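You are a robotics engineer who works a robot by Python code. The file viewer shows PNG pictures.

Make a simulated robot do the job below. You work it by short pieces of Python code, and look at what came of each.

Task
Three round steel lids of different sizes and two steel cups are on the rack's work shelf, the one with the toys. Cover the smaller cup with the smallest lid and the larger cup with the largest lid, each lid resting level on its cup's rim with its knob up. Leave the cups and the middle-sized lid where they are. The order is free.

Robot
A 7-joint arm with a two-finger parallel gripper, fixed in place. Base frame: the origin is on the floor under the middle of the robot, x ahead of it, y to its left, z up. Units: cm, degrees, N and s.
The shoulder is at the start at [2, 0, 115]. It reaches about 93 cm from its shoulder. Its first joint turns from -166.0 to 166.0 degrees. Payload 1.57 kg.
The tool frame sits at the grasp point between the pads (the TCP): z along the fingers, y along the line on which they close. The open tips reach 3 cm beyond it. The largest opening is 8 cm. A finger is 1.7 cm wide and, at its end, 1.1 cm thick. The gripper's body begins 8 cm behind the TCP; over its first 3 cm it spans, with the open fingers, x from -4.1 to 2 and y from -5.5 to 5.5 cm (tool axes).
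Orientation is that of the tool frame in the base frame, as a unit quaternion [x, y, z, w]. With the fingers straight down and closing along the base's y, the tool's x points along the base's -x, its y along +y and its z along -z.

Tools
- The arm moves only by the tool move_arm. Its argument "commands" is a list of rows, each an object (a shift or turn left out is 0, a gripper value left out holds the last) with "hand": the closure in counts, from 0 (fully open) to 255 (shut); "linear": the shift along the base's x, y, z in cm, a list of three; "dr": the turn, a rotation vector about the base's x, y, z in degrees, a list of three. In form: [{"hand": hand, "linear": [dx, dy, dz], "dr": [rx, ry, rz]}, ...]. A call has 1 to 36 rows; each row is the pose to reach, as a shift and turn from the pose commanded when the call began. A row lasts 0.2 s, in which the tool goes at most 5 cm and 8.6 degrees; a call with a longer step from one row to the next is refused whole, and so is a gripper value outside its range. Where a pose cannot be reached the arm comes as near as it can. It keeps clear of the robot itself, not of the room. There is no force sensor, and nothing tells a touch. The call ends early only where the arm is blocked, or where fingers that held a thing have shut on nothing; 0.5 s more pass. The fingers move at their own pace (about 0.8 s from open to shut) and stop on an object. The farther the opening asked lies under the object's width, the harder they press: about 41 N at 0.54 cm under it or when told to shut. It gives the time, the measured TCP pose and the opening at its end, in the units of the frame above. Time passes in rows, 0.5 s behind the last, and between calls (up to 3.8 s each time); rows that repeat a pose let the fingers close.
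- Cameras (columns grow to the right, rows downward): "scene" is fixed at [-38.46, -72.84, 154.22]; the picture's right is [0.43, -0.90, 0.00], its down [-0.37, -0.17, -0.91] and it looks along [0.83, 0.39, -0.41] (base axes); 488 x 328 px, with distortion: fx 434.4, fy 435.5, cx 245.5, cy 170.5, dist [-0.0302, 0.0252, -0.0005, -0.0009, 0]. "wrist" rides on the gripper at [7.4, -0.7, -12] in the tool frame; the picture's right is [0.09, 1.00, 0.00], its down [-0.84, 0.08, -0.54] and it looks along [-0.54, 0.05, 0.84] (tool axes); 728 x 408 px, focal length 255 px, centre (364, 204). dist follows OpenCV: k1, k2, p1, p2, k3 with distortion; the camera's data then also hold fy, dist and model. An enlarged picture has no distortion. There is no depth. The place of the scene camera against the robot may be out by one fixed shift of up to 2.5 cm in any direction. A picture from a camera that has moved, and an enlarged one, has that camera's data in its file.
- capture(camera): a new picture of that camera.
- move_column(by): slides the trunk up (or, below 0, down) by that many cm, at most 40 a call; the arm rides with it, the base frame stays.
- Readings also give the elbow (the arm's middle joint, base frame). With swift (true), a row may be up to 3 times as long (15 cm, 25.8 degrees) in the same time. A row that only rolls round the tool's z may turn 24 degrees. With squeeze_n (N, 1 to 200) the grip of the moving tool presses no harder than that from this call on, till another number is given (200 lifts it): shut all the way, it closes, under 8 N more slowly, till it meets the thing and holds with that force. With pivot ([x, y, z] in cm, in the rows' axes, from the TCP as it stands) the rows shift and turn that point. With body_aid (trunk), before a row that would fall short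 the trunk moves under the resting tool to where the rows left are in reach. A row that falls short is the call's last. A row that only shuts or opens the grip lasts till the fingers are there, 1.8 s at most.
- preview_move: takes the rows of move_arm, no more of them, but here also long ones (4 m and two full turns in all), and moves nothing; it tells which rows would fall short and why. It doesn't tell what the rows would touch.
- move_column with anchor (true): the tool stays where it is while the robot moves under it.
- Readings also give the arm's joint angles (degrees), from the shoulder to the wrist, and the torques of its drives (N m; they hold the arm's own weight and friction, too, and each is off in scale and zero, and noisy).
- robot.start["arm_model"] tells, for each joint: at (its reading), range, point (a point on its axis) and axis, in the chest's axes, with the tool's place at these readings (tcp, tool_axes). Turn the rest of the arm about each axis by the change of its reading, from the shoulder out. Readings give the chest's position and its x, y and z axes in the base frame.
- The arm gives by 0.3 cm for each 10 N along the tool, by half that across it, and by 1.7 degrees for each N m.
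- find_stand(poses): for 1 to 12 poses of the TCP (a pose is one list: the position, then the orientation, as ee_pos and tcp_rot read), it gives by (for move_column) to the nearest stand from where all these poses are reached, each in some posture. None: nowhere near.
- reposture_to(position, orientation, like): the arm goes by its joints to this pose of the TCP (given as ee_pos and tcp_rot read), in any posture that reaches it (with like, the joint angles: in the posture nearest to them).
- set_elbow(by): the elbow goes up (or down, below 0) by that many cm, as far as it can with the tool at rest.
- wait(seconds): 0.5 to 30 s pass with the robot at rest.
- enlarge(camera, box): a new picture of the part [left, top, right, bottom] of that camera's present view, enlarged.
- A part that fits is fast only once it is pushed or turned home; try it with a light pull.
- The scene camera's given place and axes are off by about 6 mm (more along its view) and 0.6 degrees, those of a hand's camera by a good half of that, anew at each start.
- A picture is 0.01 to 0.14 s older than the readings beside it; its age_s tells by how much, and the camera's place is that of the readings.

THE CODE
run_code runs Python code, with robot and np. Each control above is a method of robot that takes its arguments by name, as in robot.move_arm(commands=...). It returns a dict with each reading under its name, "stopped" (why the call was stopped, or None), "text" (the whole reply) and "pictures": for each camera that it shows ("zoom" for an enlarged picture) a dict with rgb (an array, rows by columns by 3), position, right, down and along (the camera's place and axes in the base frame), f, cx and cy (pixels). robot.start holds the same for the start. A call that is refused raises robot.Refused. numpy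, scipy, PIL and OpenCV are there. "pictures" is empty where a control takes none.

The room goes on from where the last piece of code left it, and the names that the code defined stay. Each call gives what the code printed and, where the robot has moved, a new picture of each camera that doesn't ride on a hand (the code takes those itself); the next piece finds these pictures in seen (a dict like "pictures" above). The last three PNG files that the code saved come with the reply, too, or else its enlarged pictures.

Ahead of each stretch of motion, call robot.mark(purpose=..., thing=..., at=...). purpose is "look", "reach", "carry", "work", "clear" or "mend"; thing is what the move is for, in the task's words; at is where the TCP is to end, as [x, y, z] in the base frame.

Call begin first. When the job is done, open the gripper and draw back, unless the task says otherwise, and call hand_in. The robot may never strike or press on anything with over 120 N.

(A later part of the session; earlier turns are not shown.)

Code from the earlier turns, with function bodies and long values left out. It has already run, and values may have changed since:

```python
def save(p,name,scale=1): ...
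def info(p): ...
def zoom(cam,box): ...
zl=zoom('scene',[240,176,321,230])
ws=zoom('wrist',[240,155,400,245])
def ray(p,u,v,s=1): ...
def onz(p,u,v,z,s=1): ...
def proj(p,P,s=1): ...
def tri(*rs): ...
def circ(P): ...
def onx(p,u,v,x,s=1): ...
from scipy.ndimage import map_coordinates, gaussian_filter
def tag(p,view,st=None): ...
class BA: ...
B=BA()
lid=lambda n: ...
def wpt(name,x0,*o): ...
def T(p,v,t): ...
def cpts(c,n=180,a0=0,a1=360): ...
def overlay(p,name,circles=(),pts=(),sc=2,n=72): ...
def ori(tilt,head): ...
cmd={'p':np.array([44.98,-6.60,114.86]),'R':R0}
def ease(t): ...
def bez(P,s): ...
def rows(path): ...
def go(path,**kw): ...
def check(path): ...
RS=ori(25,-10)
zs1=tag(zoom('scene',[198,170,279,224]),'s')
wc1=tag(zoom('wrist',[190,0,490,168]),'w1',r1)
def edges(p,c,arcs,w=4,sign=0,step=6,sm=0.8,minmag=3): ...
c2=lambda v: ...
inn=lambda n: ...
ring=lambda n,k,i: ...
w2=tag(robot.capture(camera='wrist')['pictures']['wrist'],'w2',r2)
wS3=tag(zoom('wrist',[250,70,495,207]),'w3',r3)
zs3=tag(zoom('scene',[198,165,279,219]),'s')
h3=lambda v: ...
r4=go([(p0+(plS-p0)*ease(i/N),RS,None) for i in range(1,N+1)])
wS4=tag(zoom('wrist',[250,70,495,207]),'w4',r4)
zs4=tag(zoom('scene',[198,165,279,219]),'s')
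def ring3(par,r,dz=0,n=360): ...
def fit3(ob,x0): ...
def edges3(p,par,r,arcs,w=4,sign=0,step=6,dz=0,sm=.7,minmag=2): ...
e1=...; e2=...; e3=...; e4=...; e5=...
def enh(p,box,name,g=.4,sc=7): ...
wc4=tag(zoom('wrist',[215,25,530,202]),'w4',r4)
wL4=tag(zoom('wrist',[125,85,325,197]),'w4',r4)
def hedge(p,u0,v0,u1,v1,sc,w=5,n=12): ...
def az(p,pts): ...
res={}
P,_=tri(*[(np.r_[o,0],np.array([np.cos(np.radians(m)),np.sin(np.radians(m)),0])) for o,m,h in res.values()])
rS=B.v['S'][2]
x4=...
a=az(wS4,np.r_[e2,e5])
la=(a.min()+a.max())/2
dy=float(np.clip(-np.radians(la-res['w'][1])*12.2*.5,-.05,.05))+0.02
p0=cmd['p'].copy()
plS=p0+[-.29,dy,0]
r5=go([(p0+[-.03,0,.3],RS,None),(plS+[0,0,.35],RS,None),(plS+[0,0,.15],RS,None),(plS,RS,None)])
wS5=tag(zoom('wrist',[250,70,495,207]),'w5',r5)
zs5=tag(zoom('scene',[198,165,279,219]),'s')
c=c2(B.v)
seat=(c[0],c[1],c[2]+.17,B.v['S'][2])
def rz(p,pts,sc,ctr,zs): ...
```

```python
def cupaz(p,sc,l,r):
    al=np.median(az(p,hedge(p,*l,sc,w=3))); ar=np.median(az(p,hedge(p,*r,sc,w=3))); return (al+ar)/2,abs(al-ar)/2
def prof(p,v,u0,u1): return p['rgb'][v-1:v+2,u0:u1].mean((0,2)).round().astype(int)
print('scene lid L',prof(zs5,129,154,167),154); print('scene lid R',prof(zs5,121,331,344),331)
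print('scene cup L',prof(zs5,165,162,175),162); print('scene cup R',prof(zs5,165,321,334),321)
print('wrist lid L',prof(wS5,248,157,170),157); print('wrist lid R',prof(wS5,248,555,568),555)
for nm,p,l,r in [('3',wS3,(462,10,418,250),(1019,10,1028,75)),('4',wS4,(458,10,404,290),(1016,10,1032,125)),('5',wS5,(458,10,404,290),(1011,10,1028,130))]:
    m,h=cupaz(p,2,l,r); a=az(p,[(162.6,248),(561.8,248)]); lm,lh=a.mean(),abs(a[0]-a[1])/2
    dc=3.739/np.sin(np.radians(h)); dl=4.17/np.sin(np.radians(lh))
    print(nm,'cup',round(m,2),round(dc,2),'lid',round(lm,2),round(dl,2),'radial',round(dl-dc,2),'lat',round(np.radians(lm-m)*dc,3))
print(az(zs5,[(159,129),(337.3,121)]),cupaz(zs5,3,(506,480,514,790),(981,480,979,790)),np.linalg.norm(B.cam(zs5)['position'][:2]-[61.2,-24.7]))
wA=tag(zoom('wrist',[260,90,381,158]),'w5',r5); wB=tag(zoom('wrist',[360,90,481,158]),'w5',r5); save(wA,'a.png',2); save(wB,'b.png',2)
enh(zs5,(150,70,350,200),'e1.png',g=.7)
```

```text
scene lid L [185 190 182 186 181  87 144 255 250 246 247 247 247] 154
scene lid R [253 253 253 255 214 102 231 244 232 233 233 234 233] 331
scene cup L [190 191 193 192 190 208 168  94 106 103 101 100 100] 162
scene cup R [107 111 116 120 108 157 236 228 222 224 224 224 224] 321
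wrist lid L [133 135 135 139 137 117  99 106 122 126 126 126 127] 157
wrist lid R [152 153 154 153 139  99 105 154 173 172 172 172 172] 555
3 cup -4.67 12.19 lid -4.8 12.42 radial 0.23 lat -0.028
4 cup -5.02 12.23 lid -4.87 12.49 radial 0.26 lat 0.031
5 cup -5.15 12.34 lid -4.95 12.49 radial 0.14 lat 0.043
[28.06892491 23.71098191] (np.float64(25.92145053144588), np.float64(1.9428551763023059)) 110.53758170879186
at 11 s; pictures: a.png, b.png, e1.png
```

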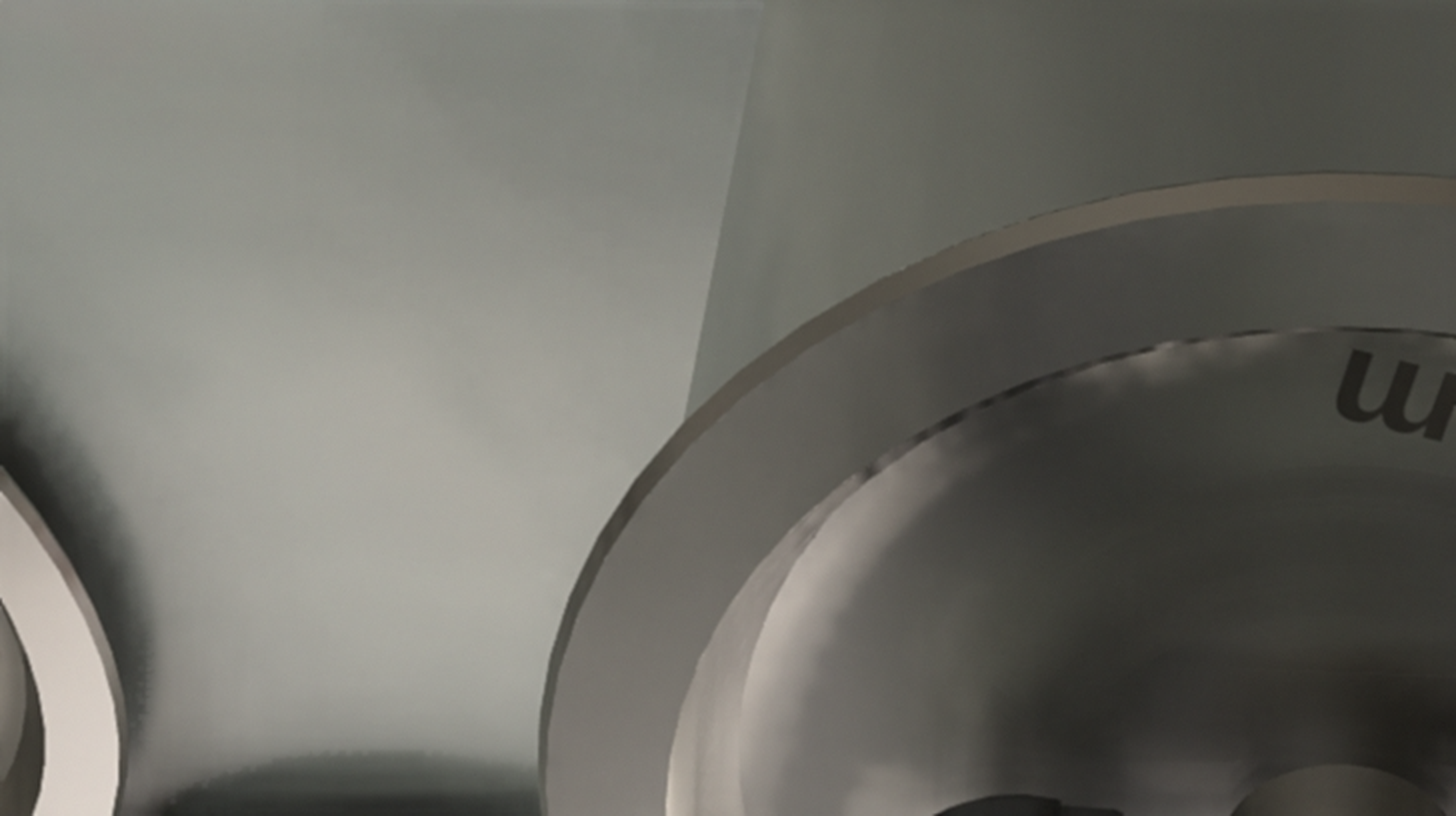

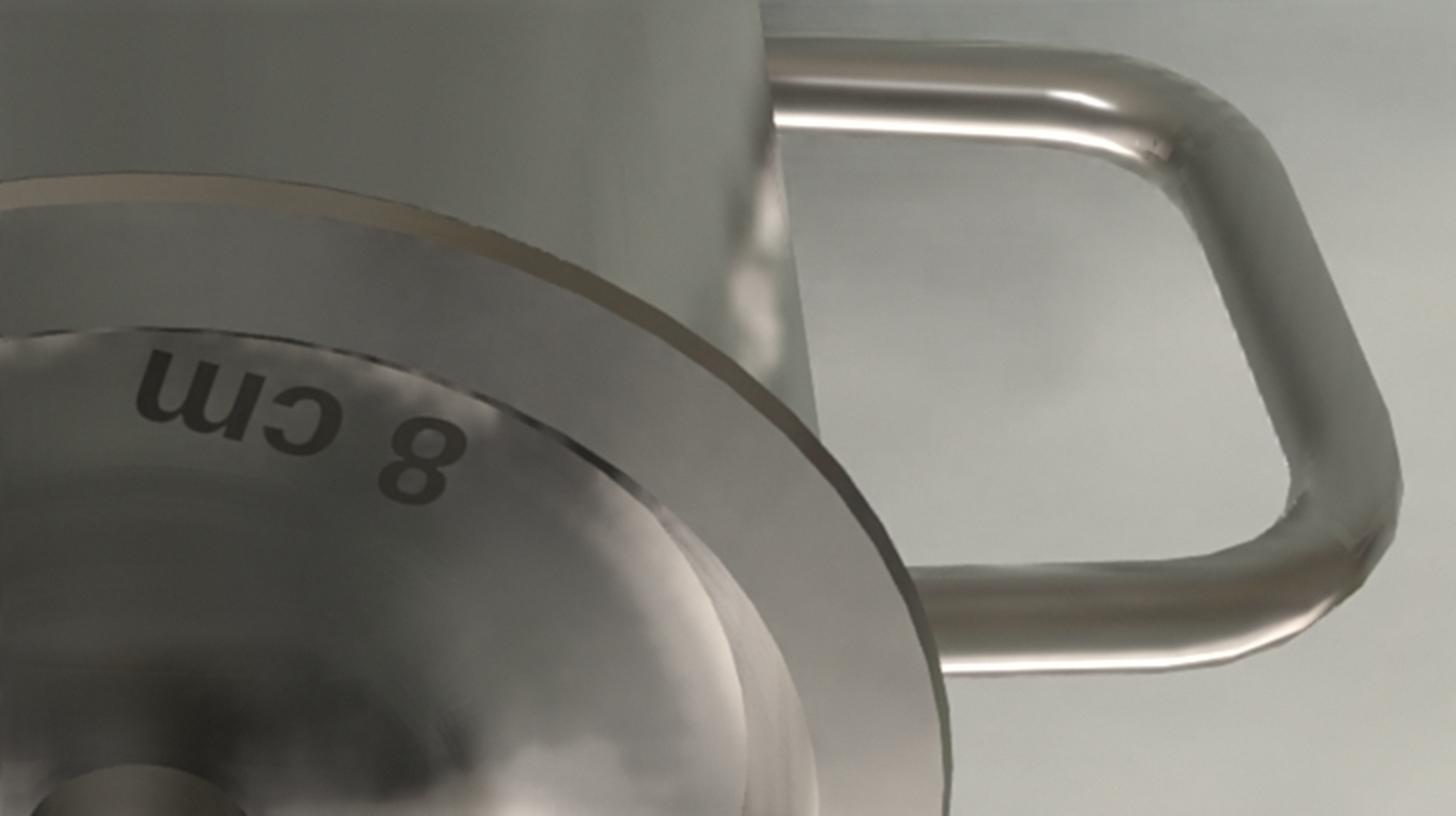

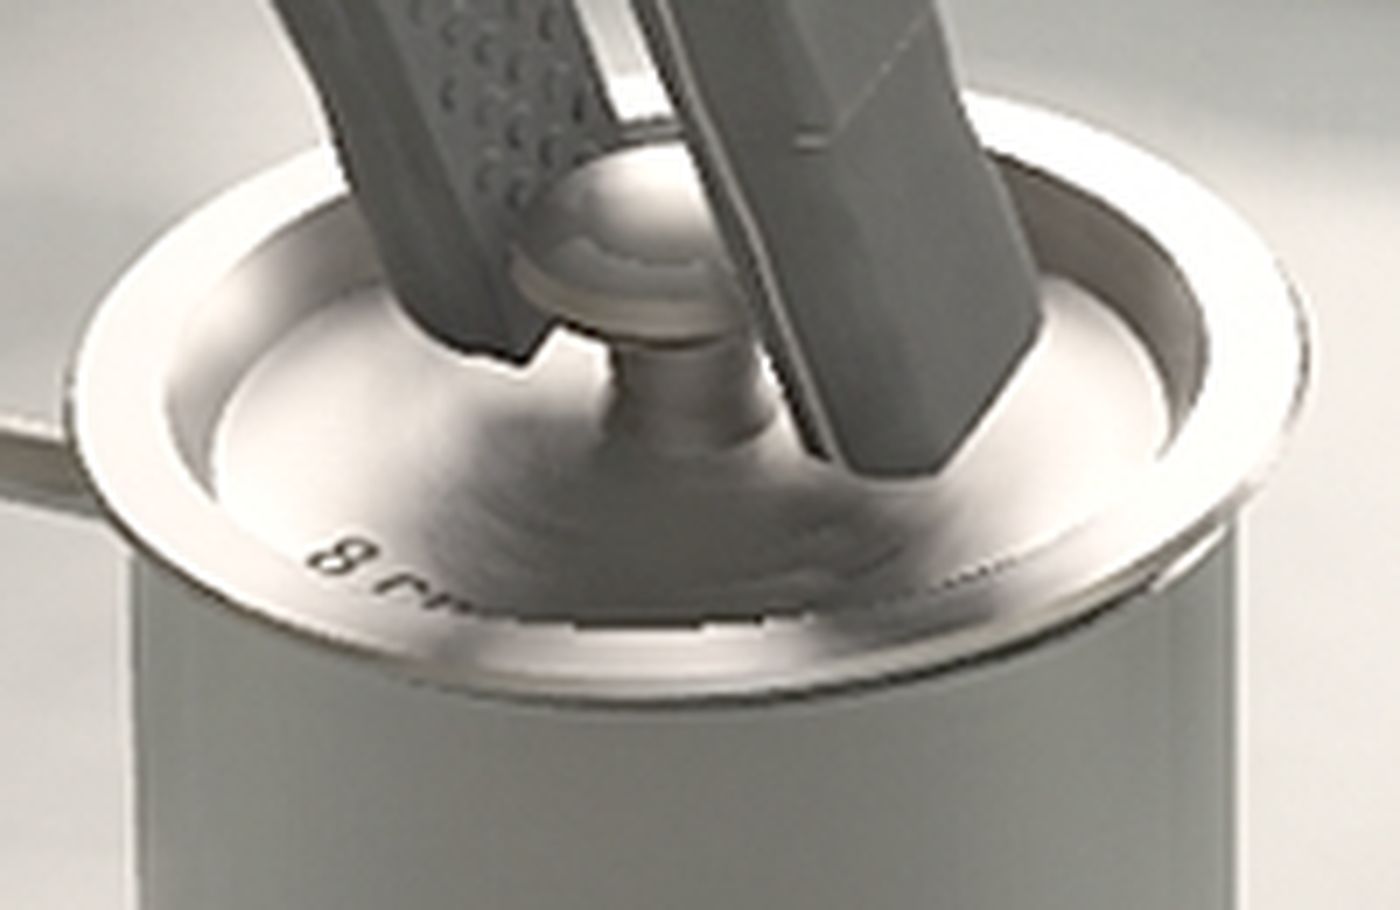

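```python
p0=cmd['p'].copy(); d=np.array([-.22,-.015,0]); plS=p0+d
robot.mark(purpose='mend',thing='smallest lid onto the smaller cup',at=[float(x) for x in plS])
r6=go([(p0+d*a+[0,0,z],RS,None) for a,z in [(0,.5),(.15,.75),(.9,.75),(1,.55),(1,.22),(1,0)]])
B.var('pose_w6',[0]*6,[.06]*3+[.1]*3)
wS6=tag(zoom('wrist',[250,70,495,207]),'w6',r6)
zs6=tag(zoom('scene',[198,165,279,219]),'s')
seat=(c[0]-.15,c[1],c[2]+.17,B.v['S'][2])
overlay(wS6,'o2.png',[seat]); overlay(zs6,'o3.png',[seat],sc=3,n=25)
```

```text
time: 12.9
ee_pos: [60.15, -24.52, 101.22]
tcp_rot: [0.084, 0.972, -0.022, 0.219]
opening: 2.2
joint angles: [28.8, 39.6, 5.4, 90.4, 6.5, 25.7, -20.8]
joint torques: [0.03, -11.32, 0.98, -3.03, 0.03, 0.66, 0.05]
elbow: [24.38, -11.99, 140.71]
joints allow a turn about the tool's z of: [230.0, -200.0]
trunk travel left (down, up): [-33.0, 15.0]
chest position: [-0.01, 0.02, 114.97]
chest axes: [[1.0, 0.0, 0.0004], [0.0, 1.0, -0.0002], [-0.0004, 0.0002, 1.0]]
stopped None
cmd [ 60.18 -24.51 100.73] err [-0.03 -0.01  0.49] [-0.41 -0.36  0.05]
at 13 s; pictures: scene, o2.png, o3.png
```

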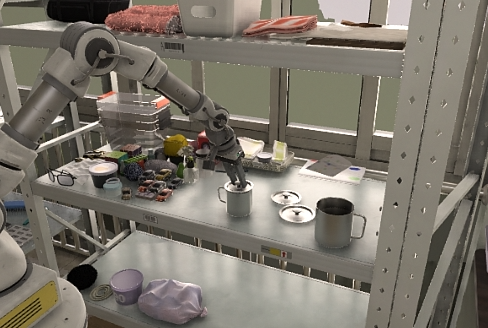

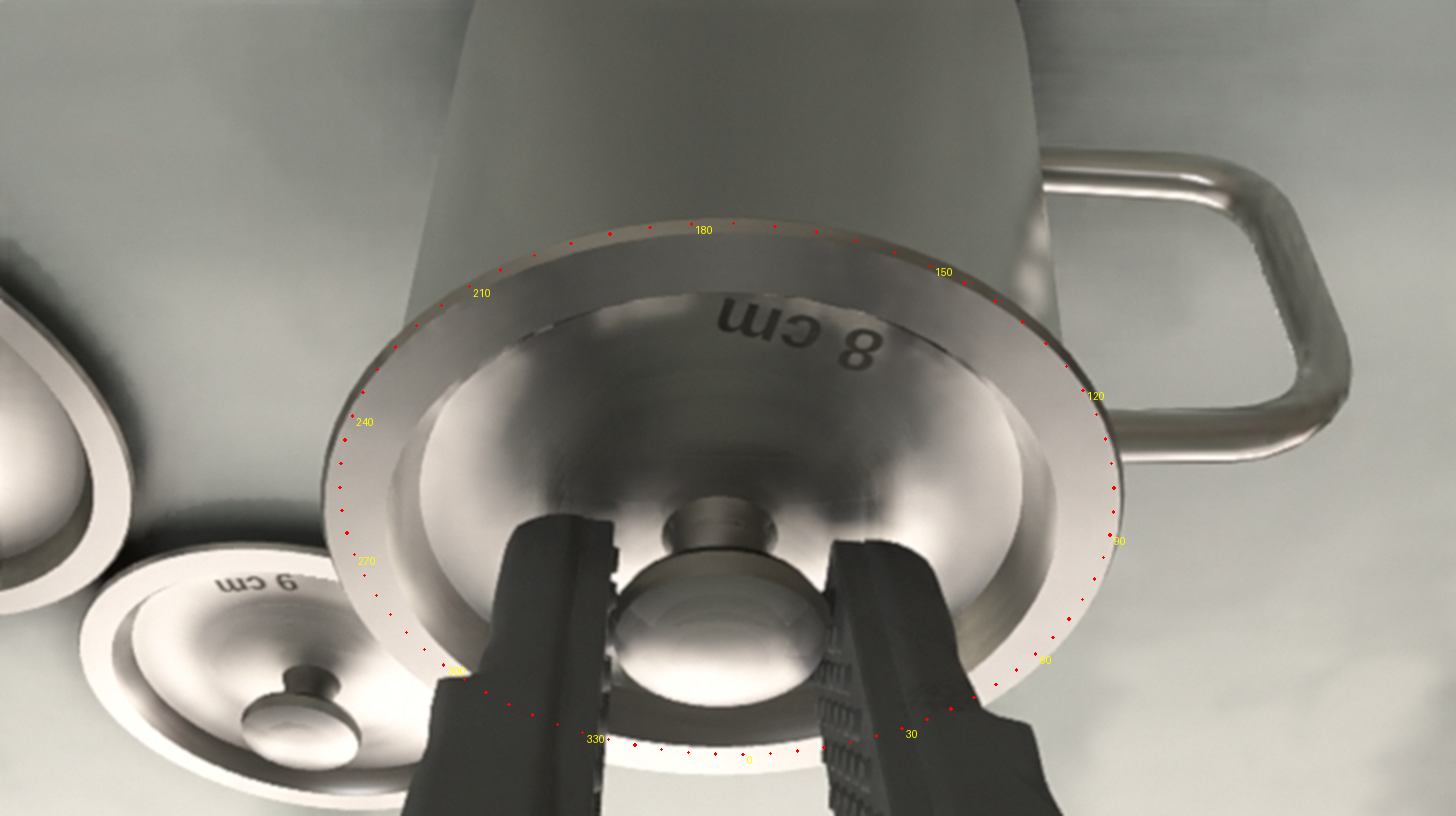

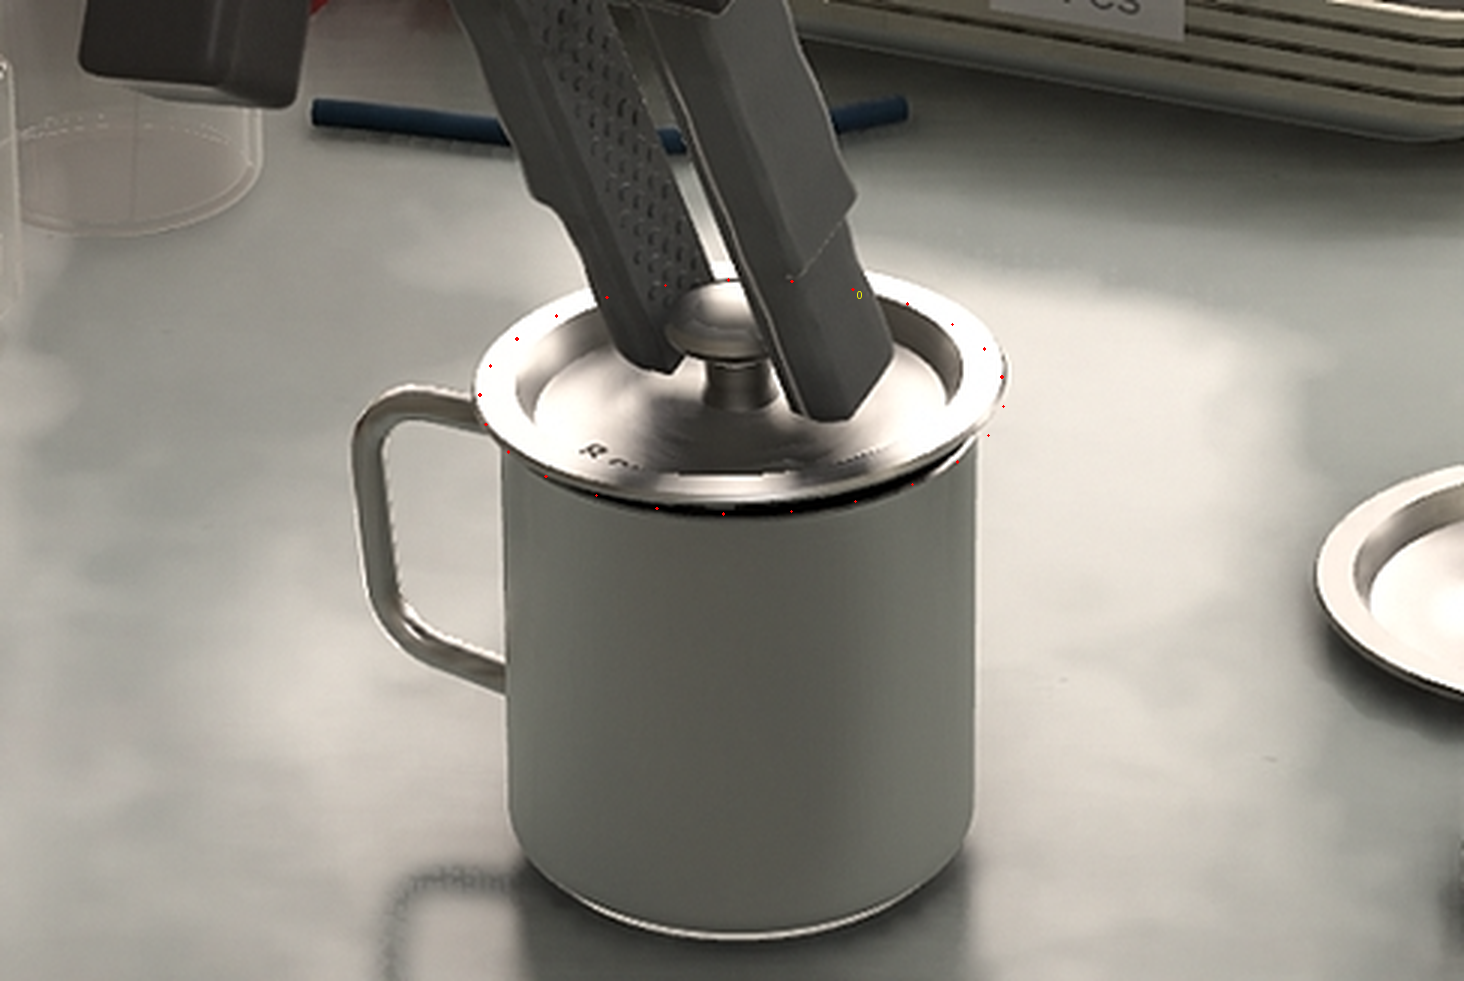

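```python
def state(pw,ps,l,r,ls,rs,x0):
    v=pw['view']
    B.circle('M'+v,pw,edges(pw,lid('M')(B.v),[(180,355)],w=6,sign=-1,step=15),1,lid('M'),1)
    m,h=cupaz(pw,2,l,r); dc=3.747/np.sin(np.radians(h))
    x=np.array(x0,float)
    for it in range(3):
        e1=edges3(ps,x,rS,[(75,350)],w=4,sign=-1,step=8)
        e2=edges3(pw,x,rS,[(-20,10),(50,75),(90,125),(225,255)],w=8-2*it,sign=-1,step=6)
        e3=edges3(pw,x,rS-.63,[(-20,10)],w=8-2*it,sign=1,step=6)
        x=fit3([(ps,1,rS,0,e1),(pw,1,rS,0,e2),(pw,1,rS-.63,0,e3)],x)
    print('cup az',m,'dist',dc,'scene cup az',cupaz(ps,3,ls,rs))
    return x,m,dc
x6,m6,dc6=state(wS6,zs6,(471,10,412,295),(1019,10,1036,135),(501,490,509,790),(977,480,974,790),[61.0,-24.7,98.35,0,0])
print('wrist lid L',prof(wS6,248,155,168),155); print('wrist lid R',prof(wS6,248,555,568),555)
print('scene lid L',prof(zs6,129,152,165),152); print('scene lid R',prof(zs6,124,329,342),329)
a=az(wS6,[(160.6,248),(561.8,248)]); lm,lh=a.mean(),abs(a[0]-a[1])/2; dl=4.17/np.sin(np.radians(lh)); print(lm,dl,'radial',dl-dc6,'lat',np.radians(lm-m6)*dc6)
print(az(zs6,[(157,129),(335.5,124)]).mean())
zz=tag(zoom('scene',[218,173,259,200]),'s'); 
enh(zs6,(150,70,350,200),'e1.png',g=.5); save(zz,'e2.png',3)
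```

```text
[ 60.96 -24.7   98.32  -1.34  -0.9 ] rms 0.88
[ 60.96 -24.7   98.31  -1.35  -1.08] rms 0.93
[ 60.96 -24.7   98.31  -1.36  -1.08] rms 0.93
cup az -5.1810944036667514 dist 12.383441106010181 scene cup az (np.float64(25.962003562017294), np.float64(1.9446315843886541))
wrist lid L [145 146 147 150 145 113  93 128 173 180 177 178 178] 155
wrist lid R [197 196 198 201 189 121 101 149 172 172 171 172 172] 555
scene lid L [180 174 176 184 183 126 206 255 254 255 254 254 254] 152
scene lid R [255 255 255 255 255 162 167 252 231 234 234 234 234] 329
-5.32417844736615 12.427229687448914 radial 0.043788581438732876 lat -0.0309250147815289
25.93616855357623
at 13 s; pictures: e1.png, e2.png
```

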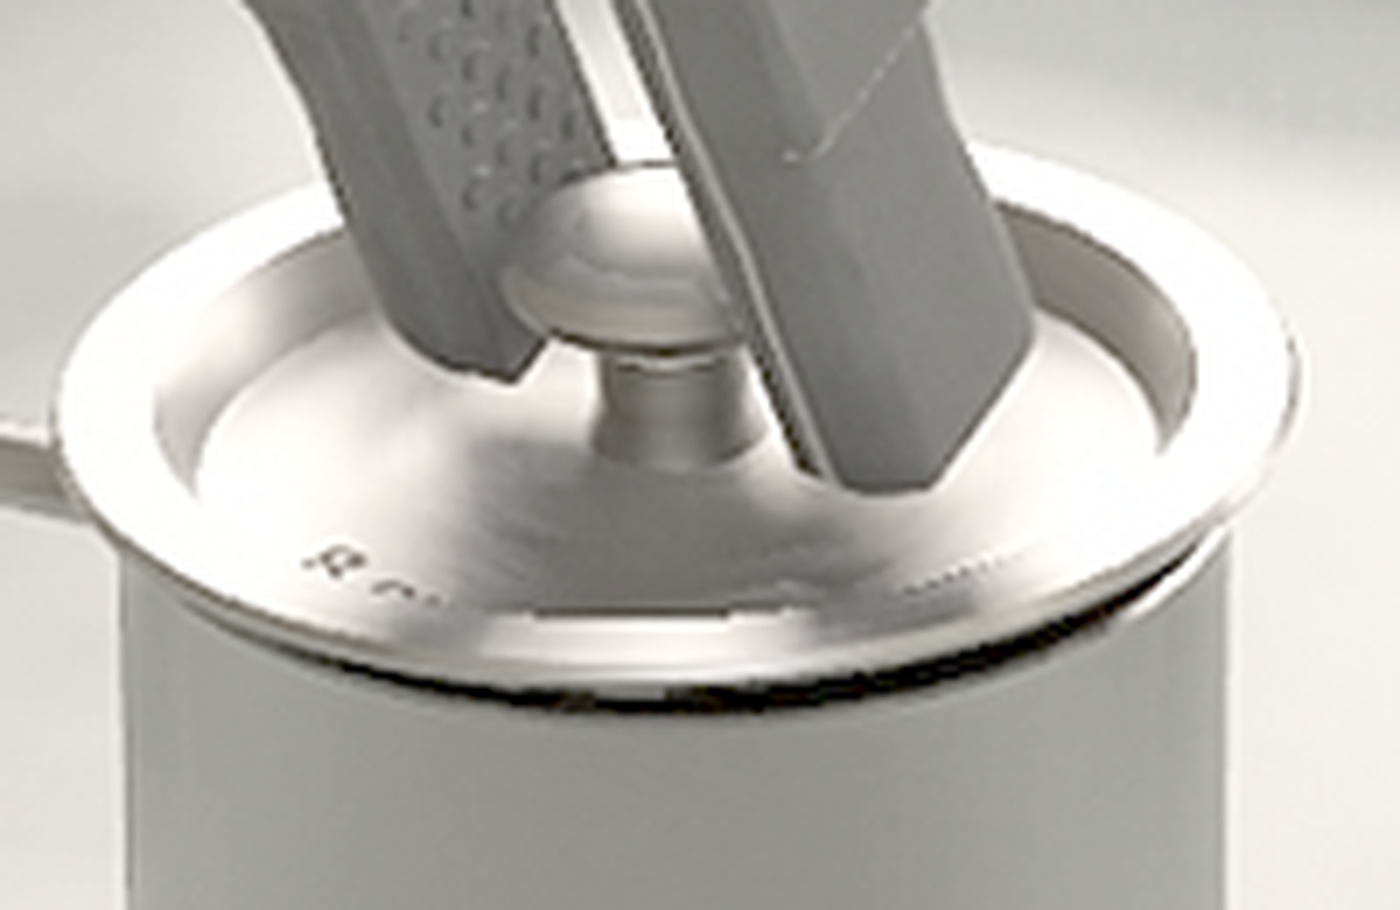

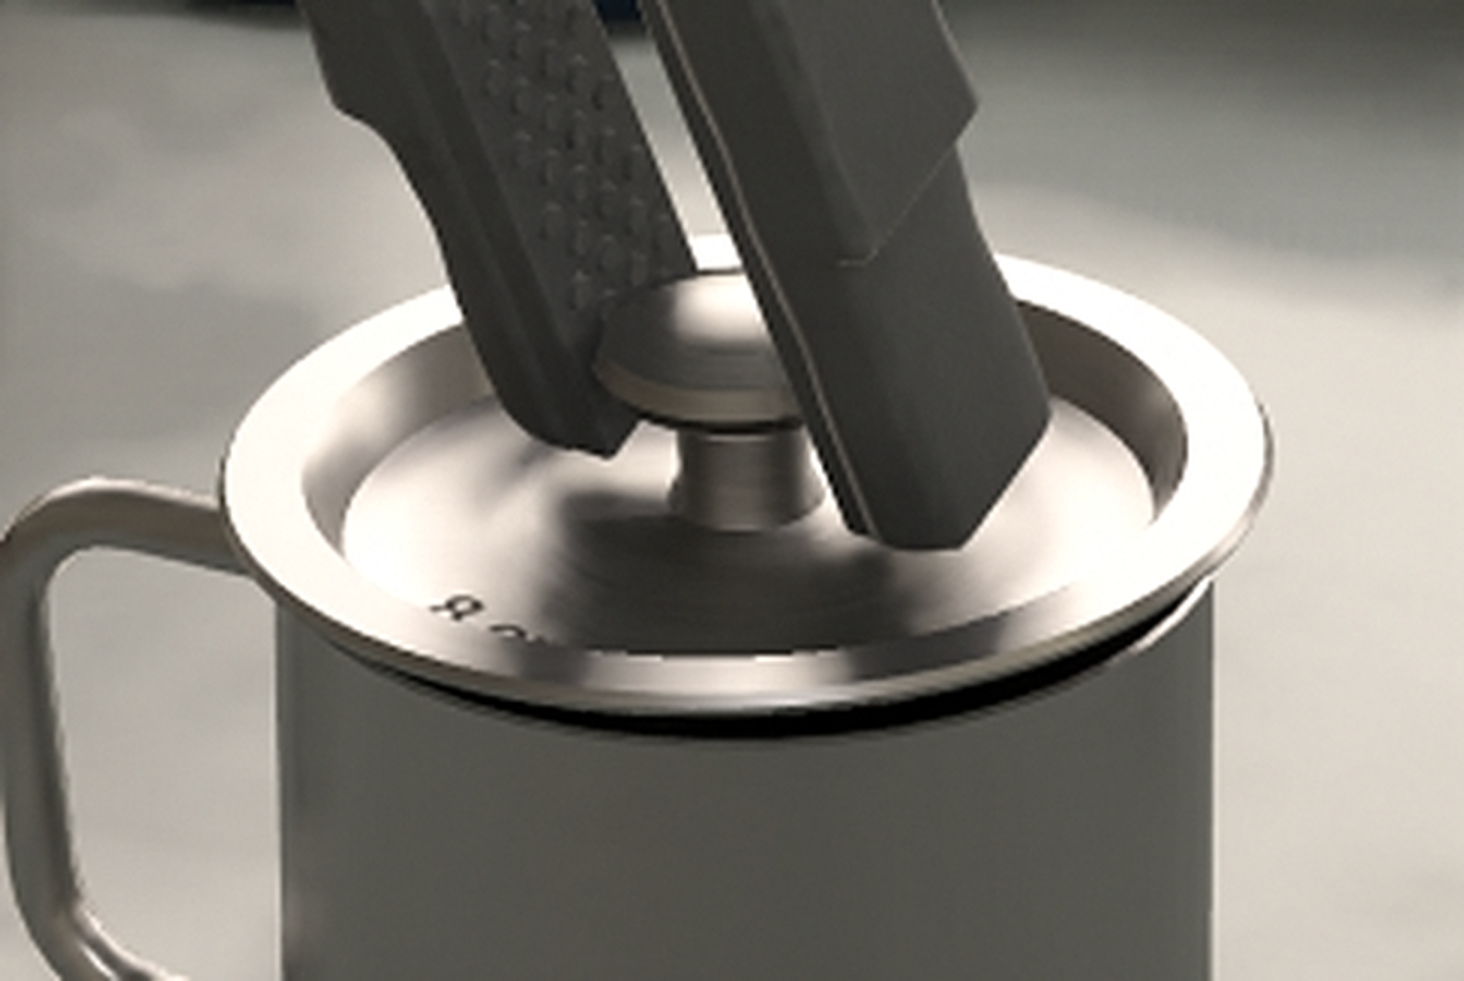

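```python
p0=cmd['p'].copy(); p1=p0+[0,0,.42]
robot.mark(purpose='clear',thing='smallest lid',at=[float(x) for x in p1])
r7=go([(p1,RS,None),(p1,RS,115)])
B.var('pose_w7',[0]*6,[.06]*3+[.1]*3)
wS7=tag(zoom('wrist',[250,70,495,207]),'w7',r7)
zs7=tag(zoom('scene',[198,165,279,219]),'s')
zz7=tag(zoom('scene',[218,173,259,200]),'s'); 
seat=(c[0]-.3,c[1],c[2]+.17,B.v['S'][2])
overlay(wS7,'o2.png',[seat]); overlay(zs7,'o3.png',[seat],sc=3,n=25); save(zz7,'e2.png',3)
```

```text
time: 13.8
ee_pos: [60.08, -24.51, 101.19]
tcp_rot: [0.083, 0.973, -0.018, 0.216]
opening: 4.29
joint angles: [29.0, 39.5, 5.6, 90.2, 6.6, 26.3, -20.9]
joint torques: [0.68, -15.21, 1.56, -5.13, 0.17, -0.42, -0.13]
elbow: [24.56, -12.32, 140.67]
joints allow a turn about the tool's z of: [230.0, -200.0]
trunk travel left (down, up): [-33.0, 15.0]
chest position: [0.02, 0.01, 114.96]
chest axes: [[1.0, 0.0, 0.0001], [0.0, 1.0, -0.0001], [-0.0001, 0.0001, 1.0]]
stopped None
cmd [ 60.18 -24.51 101.15] err [-0.1  -0.    0.04] [ 0.04 -0.04  0.26]
at 14 s; pictures: scene, o2.png, o3.png, e2.png
```

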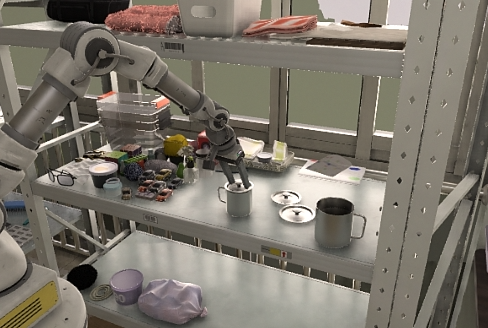

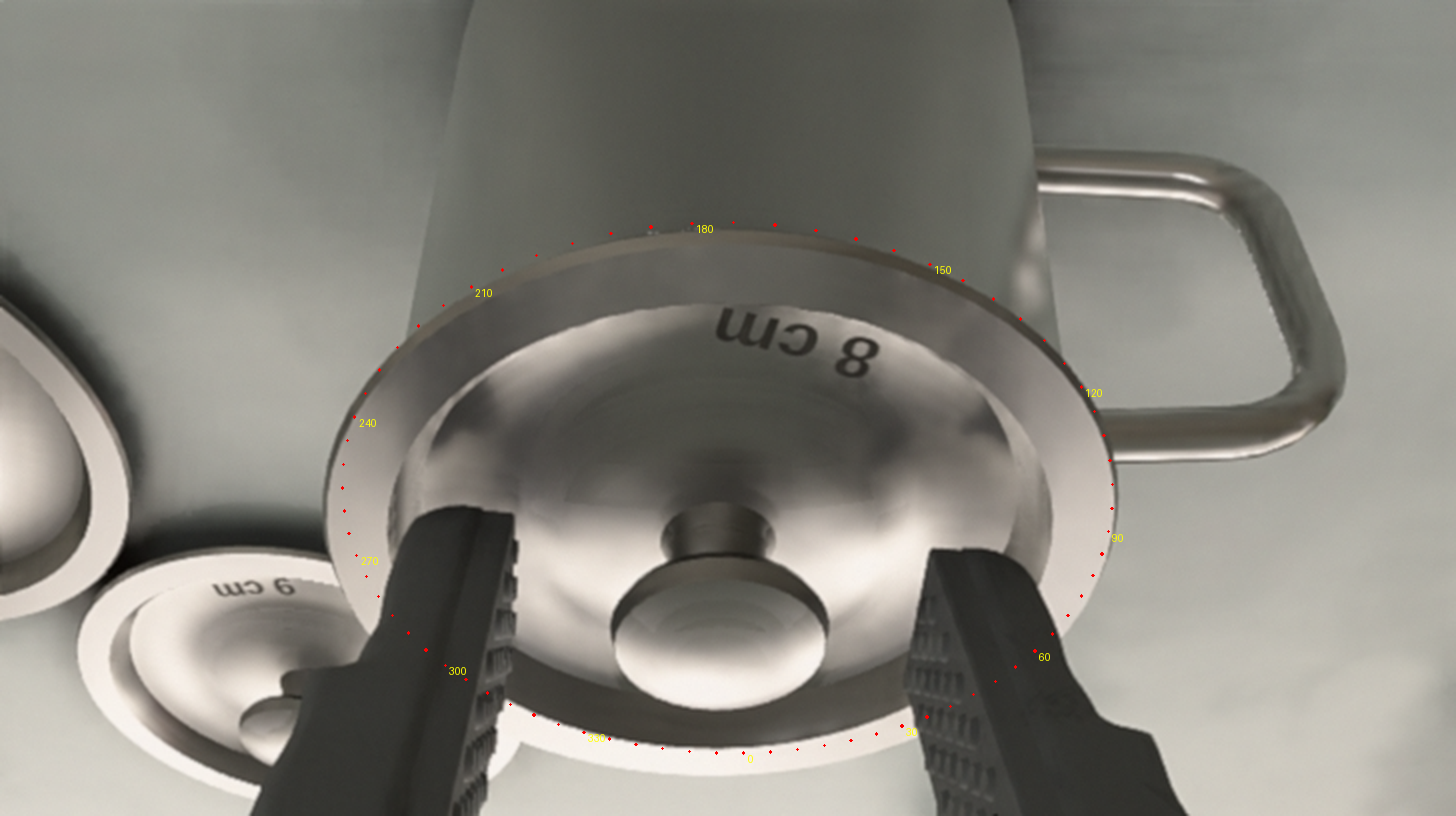

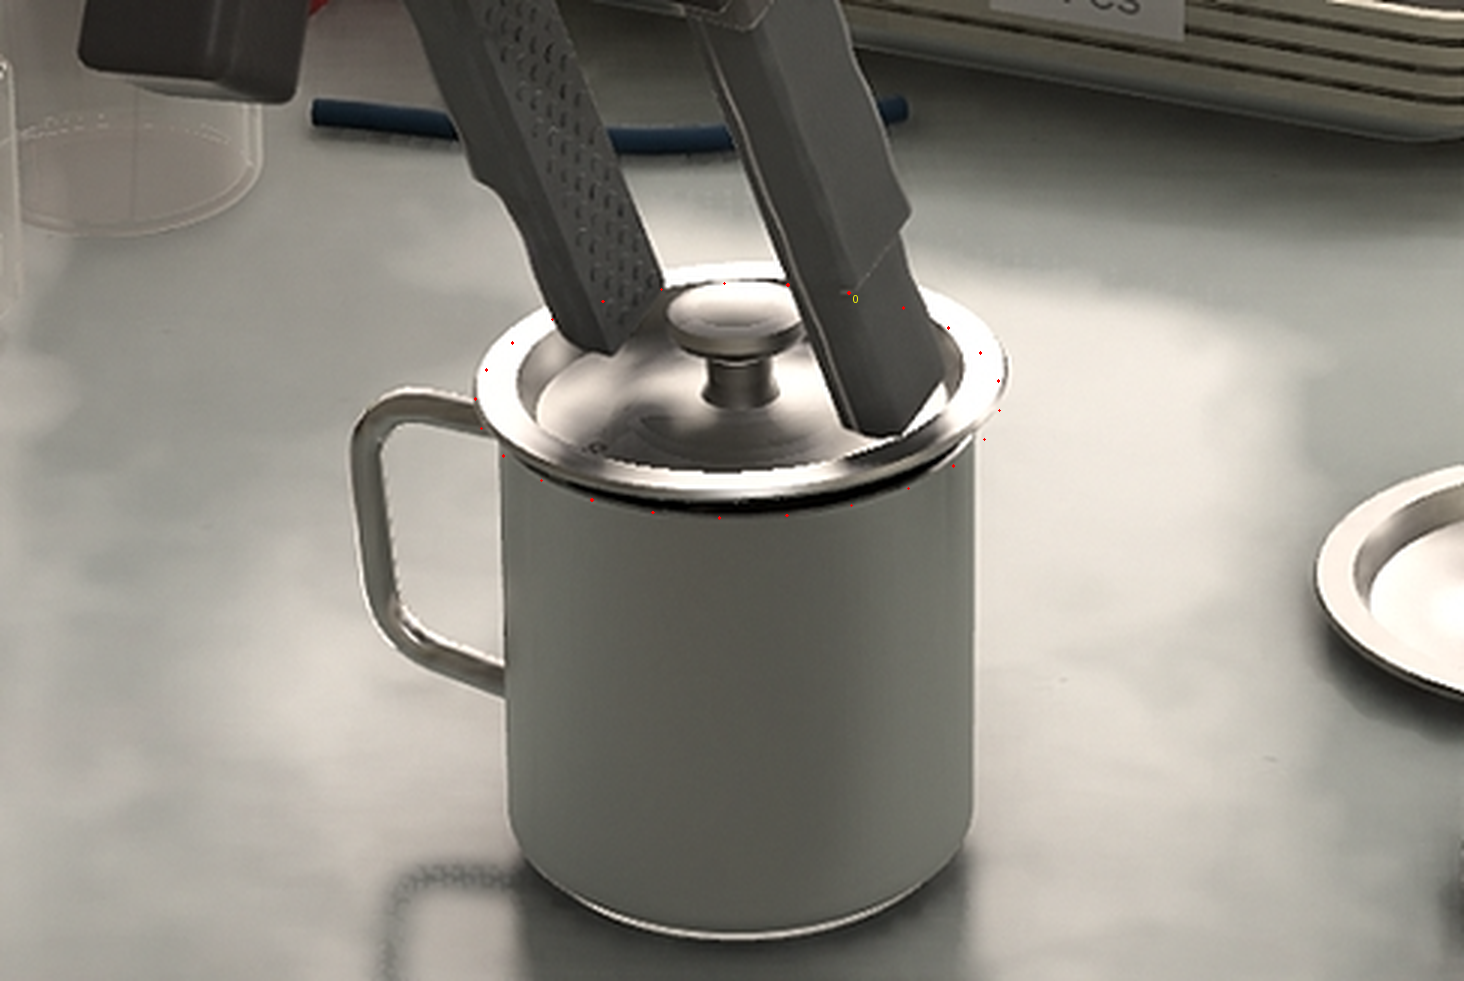

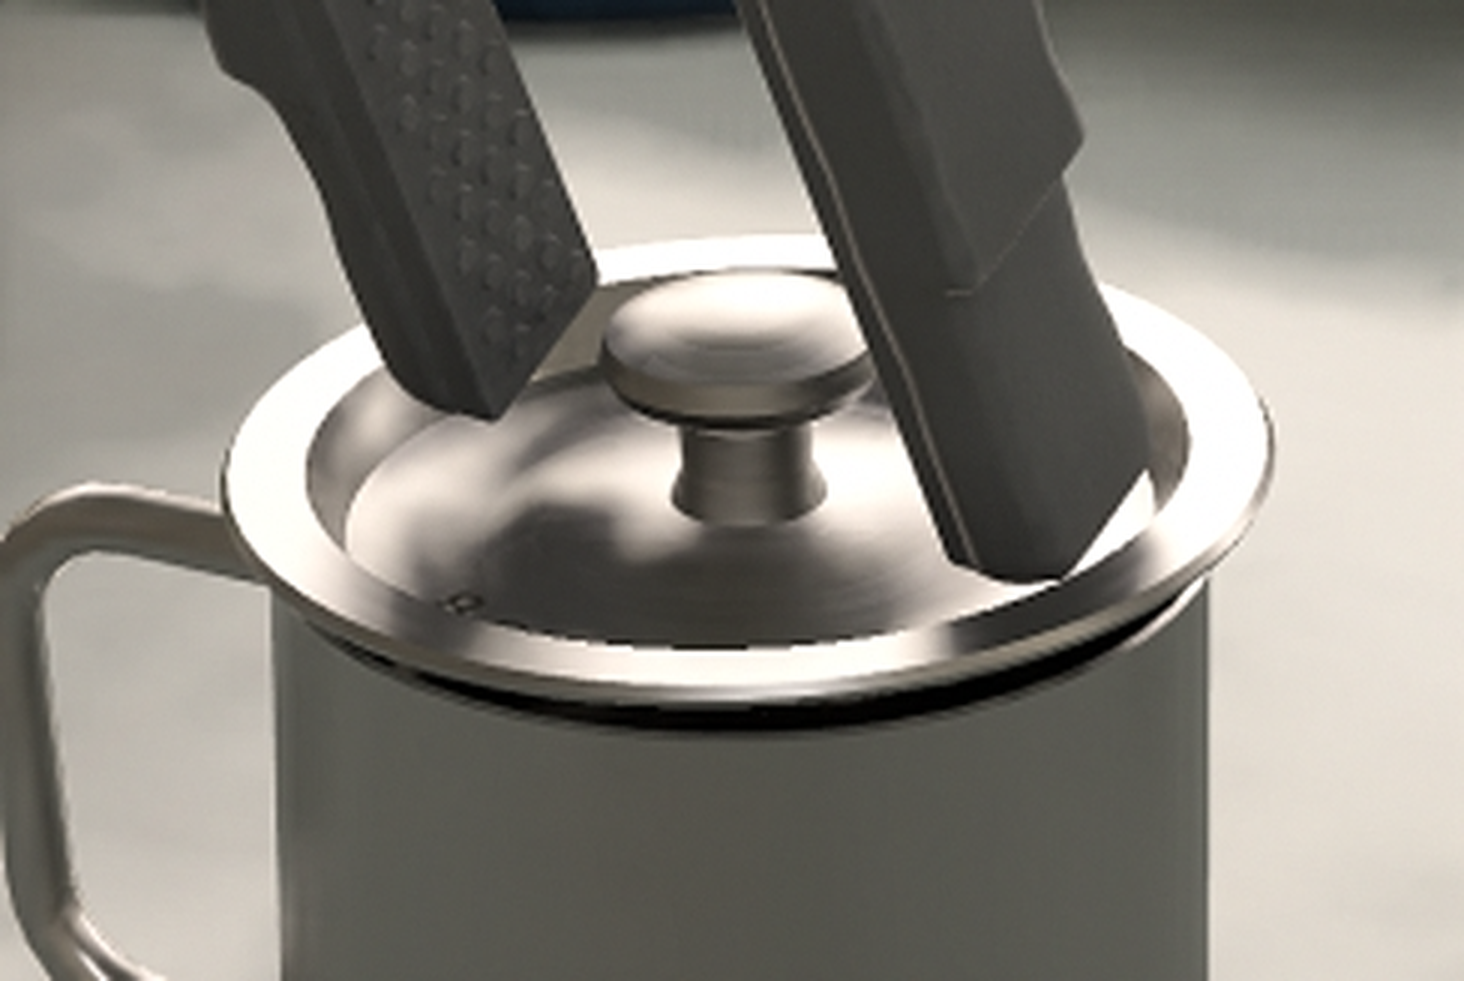

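```python
za=tag(zoom('scene',[232,189,252,196]),'s'); zb2=tag(zoom('scene',[284,217,312,229]),'s')
enh(za,(0,0,488,327),'e1.png',g=.45,sc=3); enh(zb2,(0,0,488,327),'e2.png',g=.6,sc=3)
print('now   ',zs7['rgb'][160:178,240:256].mean((1,2)).round())
print('hover ',zs3['rgb'][136:175,240:256].mean((1,2)).round())
print('table ',zl['rgb'][276:305,340:356].mean((1,2)).round())
print('tableS',zl['rgb'][116:142,104:116].mean((1,2)).round())
x7,m7,dc7=state(wS7,zs7,(471,10,412,295),(1012,15,1031,135),(500,490,508,790),(975,480,973,790),[61.0,-24.7,98.3,-1,0])
B.obs.pop('Mw7')
```

```text
now    [252. 253. 253. 217. 227. 182.  60.  21.   2.   4.   2.  34.  63.  81.  82.  80.  81.  80.]
hover  [224. 229. 229. 233. 225. 197. 211. 119.  56.  33.   8.  11.  13.  12.  11.  11.  11.  11.  11.  11.  11.  11.  10.  10.  10.  10.   9.   9.   9.   9.   9.
   3.  10.  94.  89.  79.  81.  80.  81.]
table  [237. 240. 244. 248. 166. 129. 137.  45.  16.  20.  24.  24.  27.  30.  34.  36.  40.  45.  48.  53.  58.  64.  70.  73.  80.  91. 102. 112. 122.]
tableS [237. 229. 239. 225. 170. 164.  94.  28.  26.  29.  31.  31.  35.  36.  40.  45.  53.  61.  70.  82.  92. 103. 112. 117. 128. 141.]
[ 60.91 -24.73  98.35  -1.36   0.01] rms 1.25
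[ 60.9  -24.73  98.36  -1.54   0.02] rms 1.14
[ 60.9  -24.73  98.36  -1.62   0.08] rms 1.16
cup az -4.846561266051525 dist 12.452035156607302 scene cup az (np.float64(25.969743517630683), np.float64(1.9452679234800883))
at 14 s; pictures: e1.png, e2.png
```

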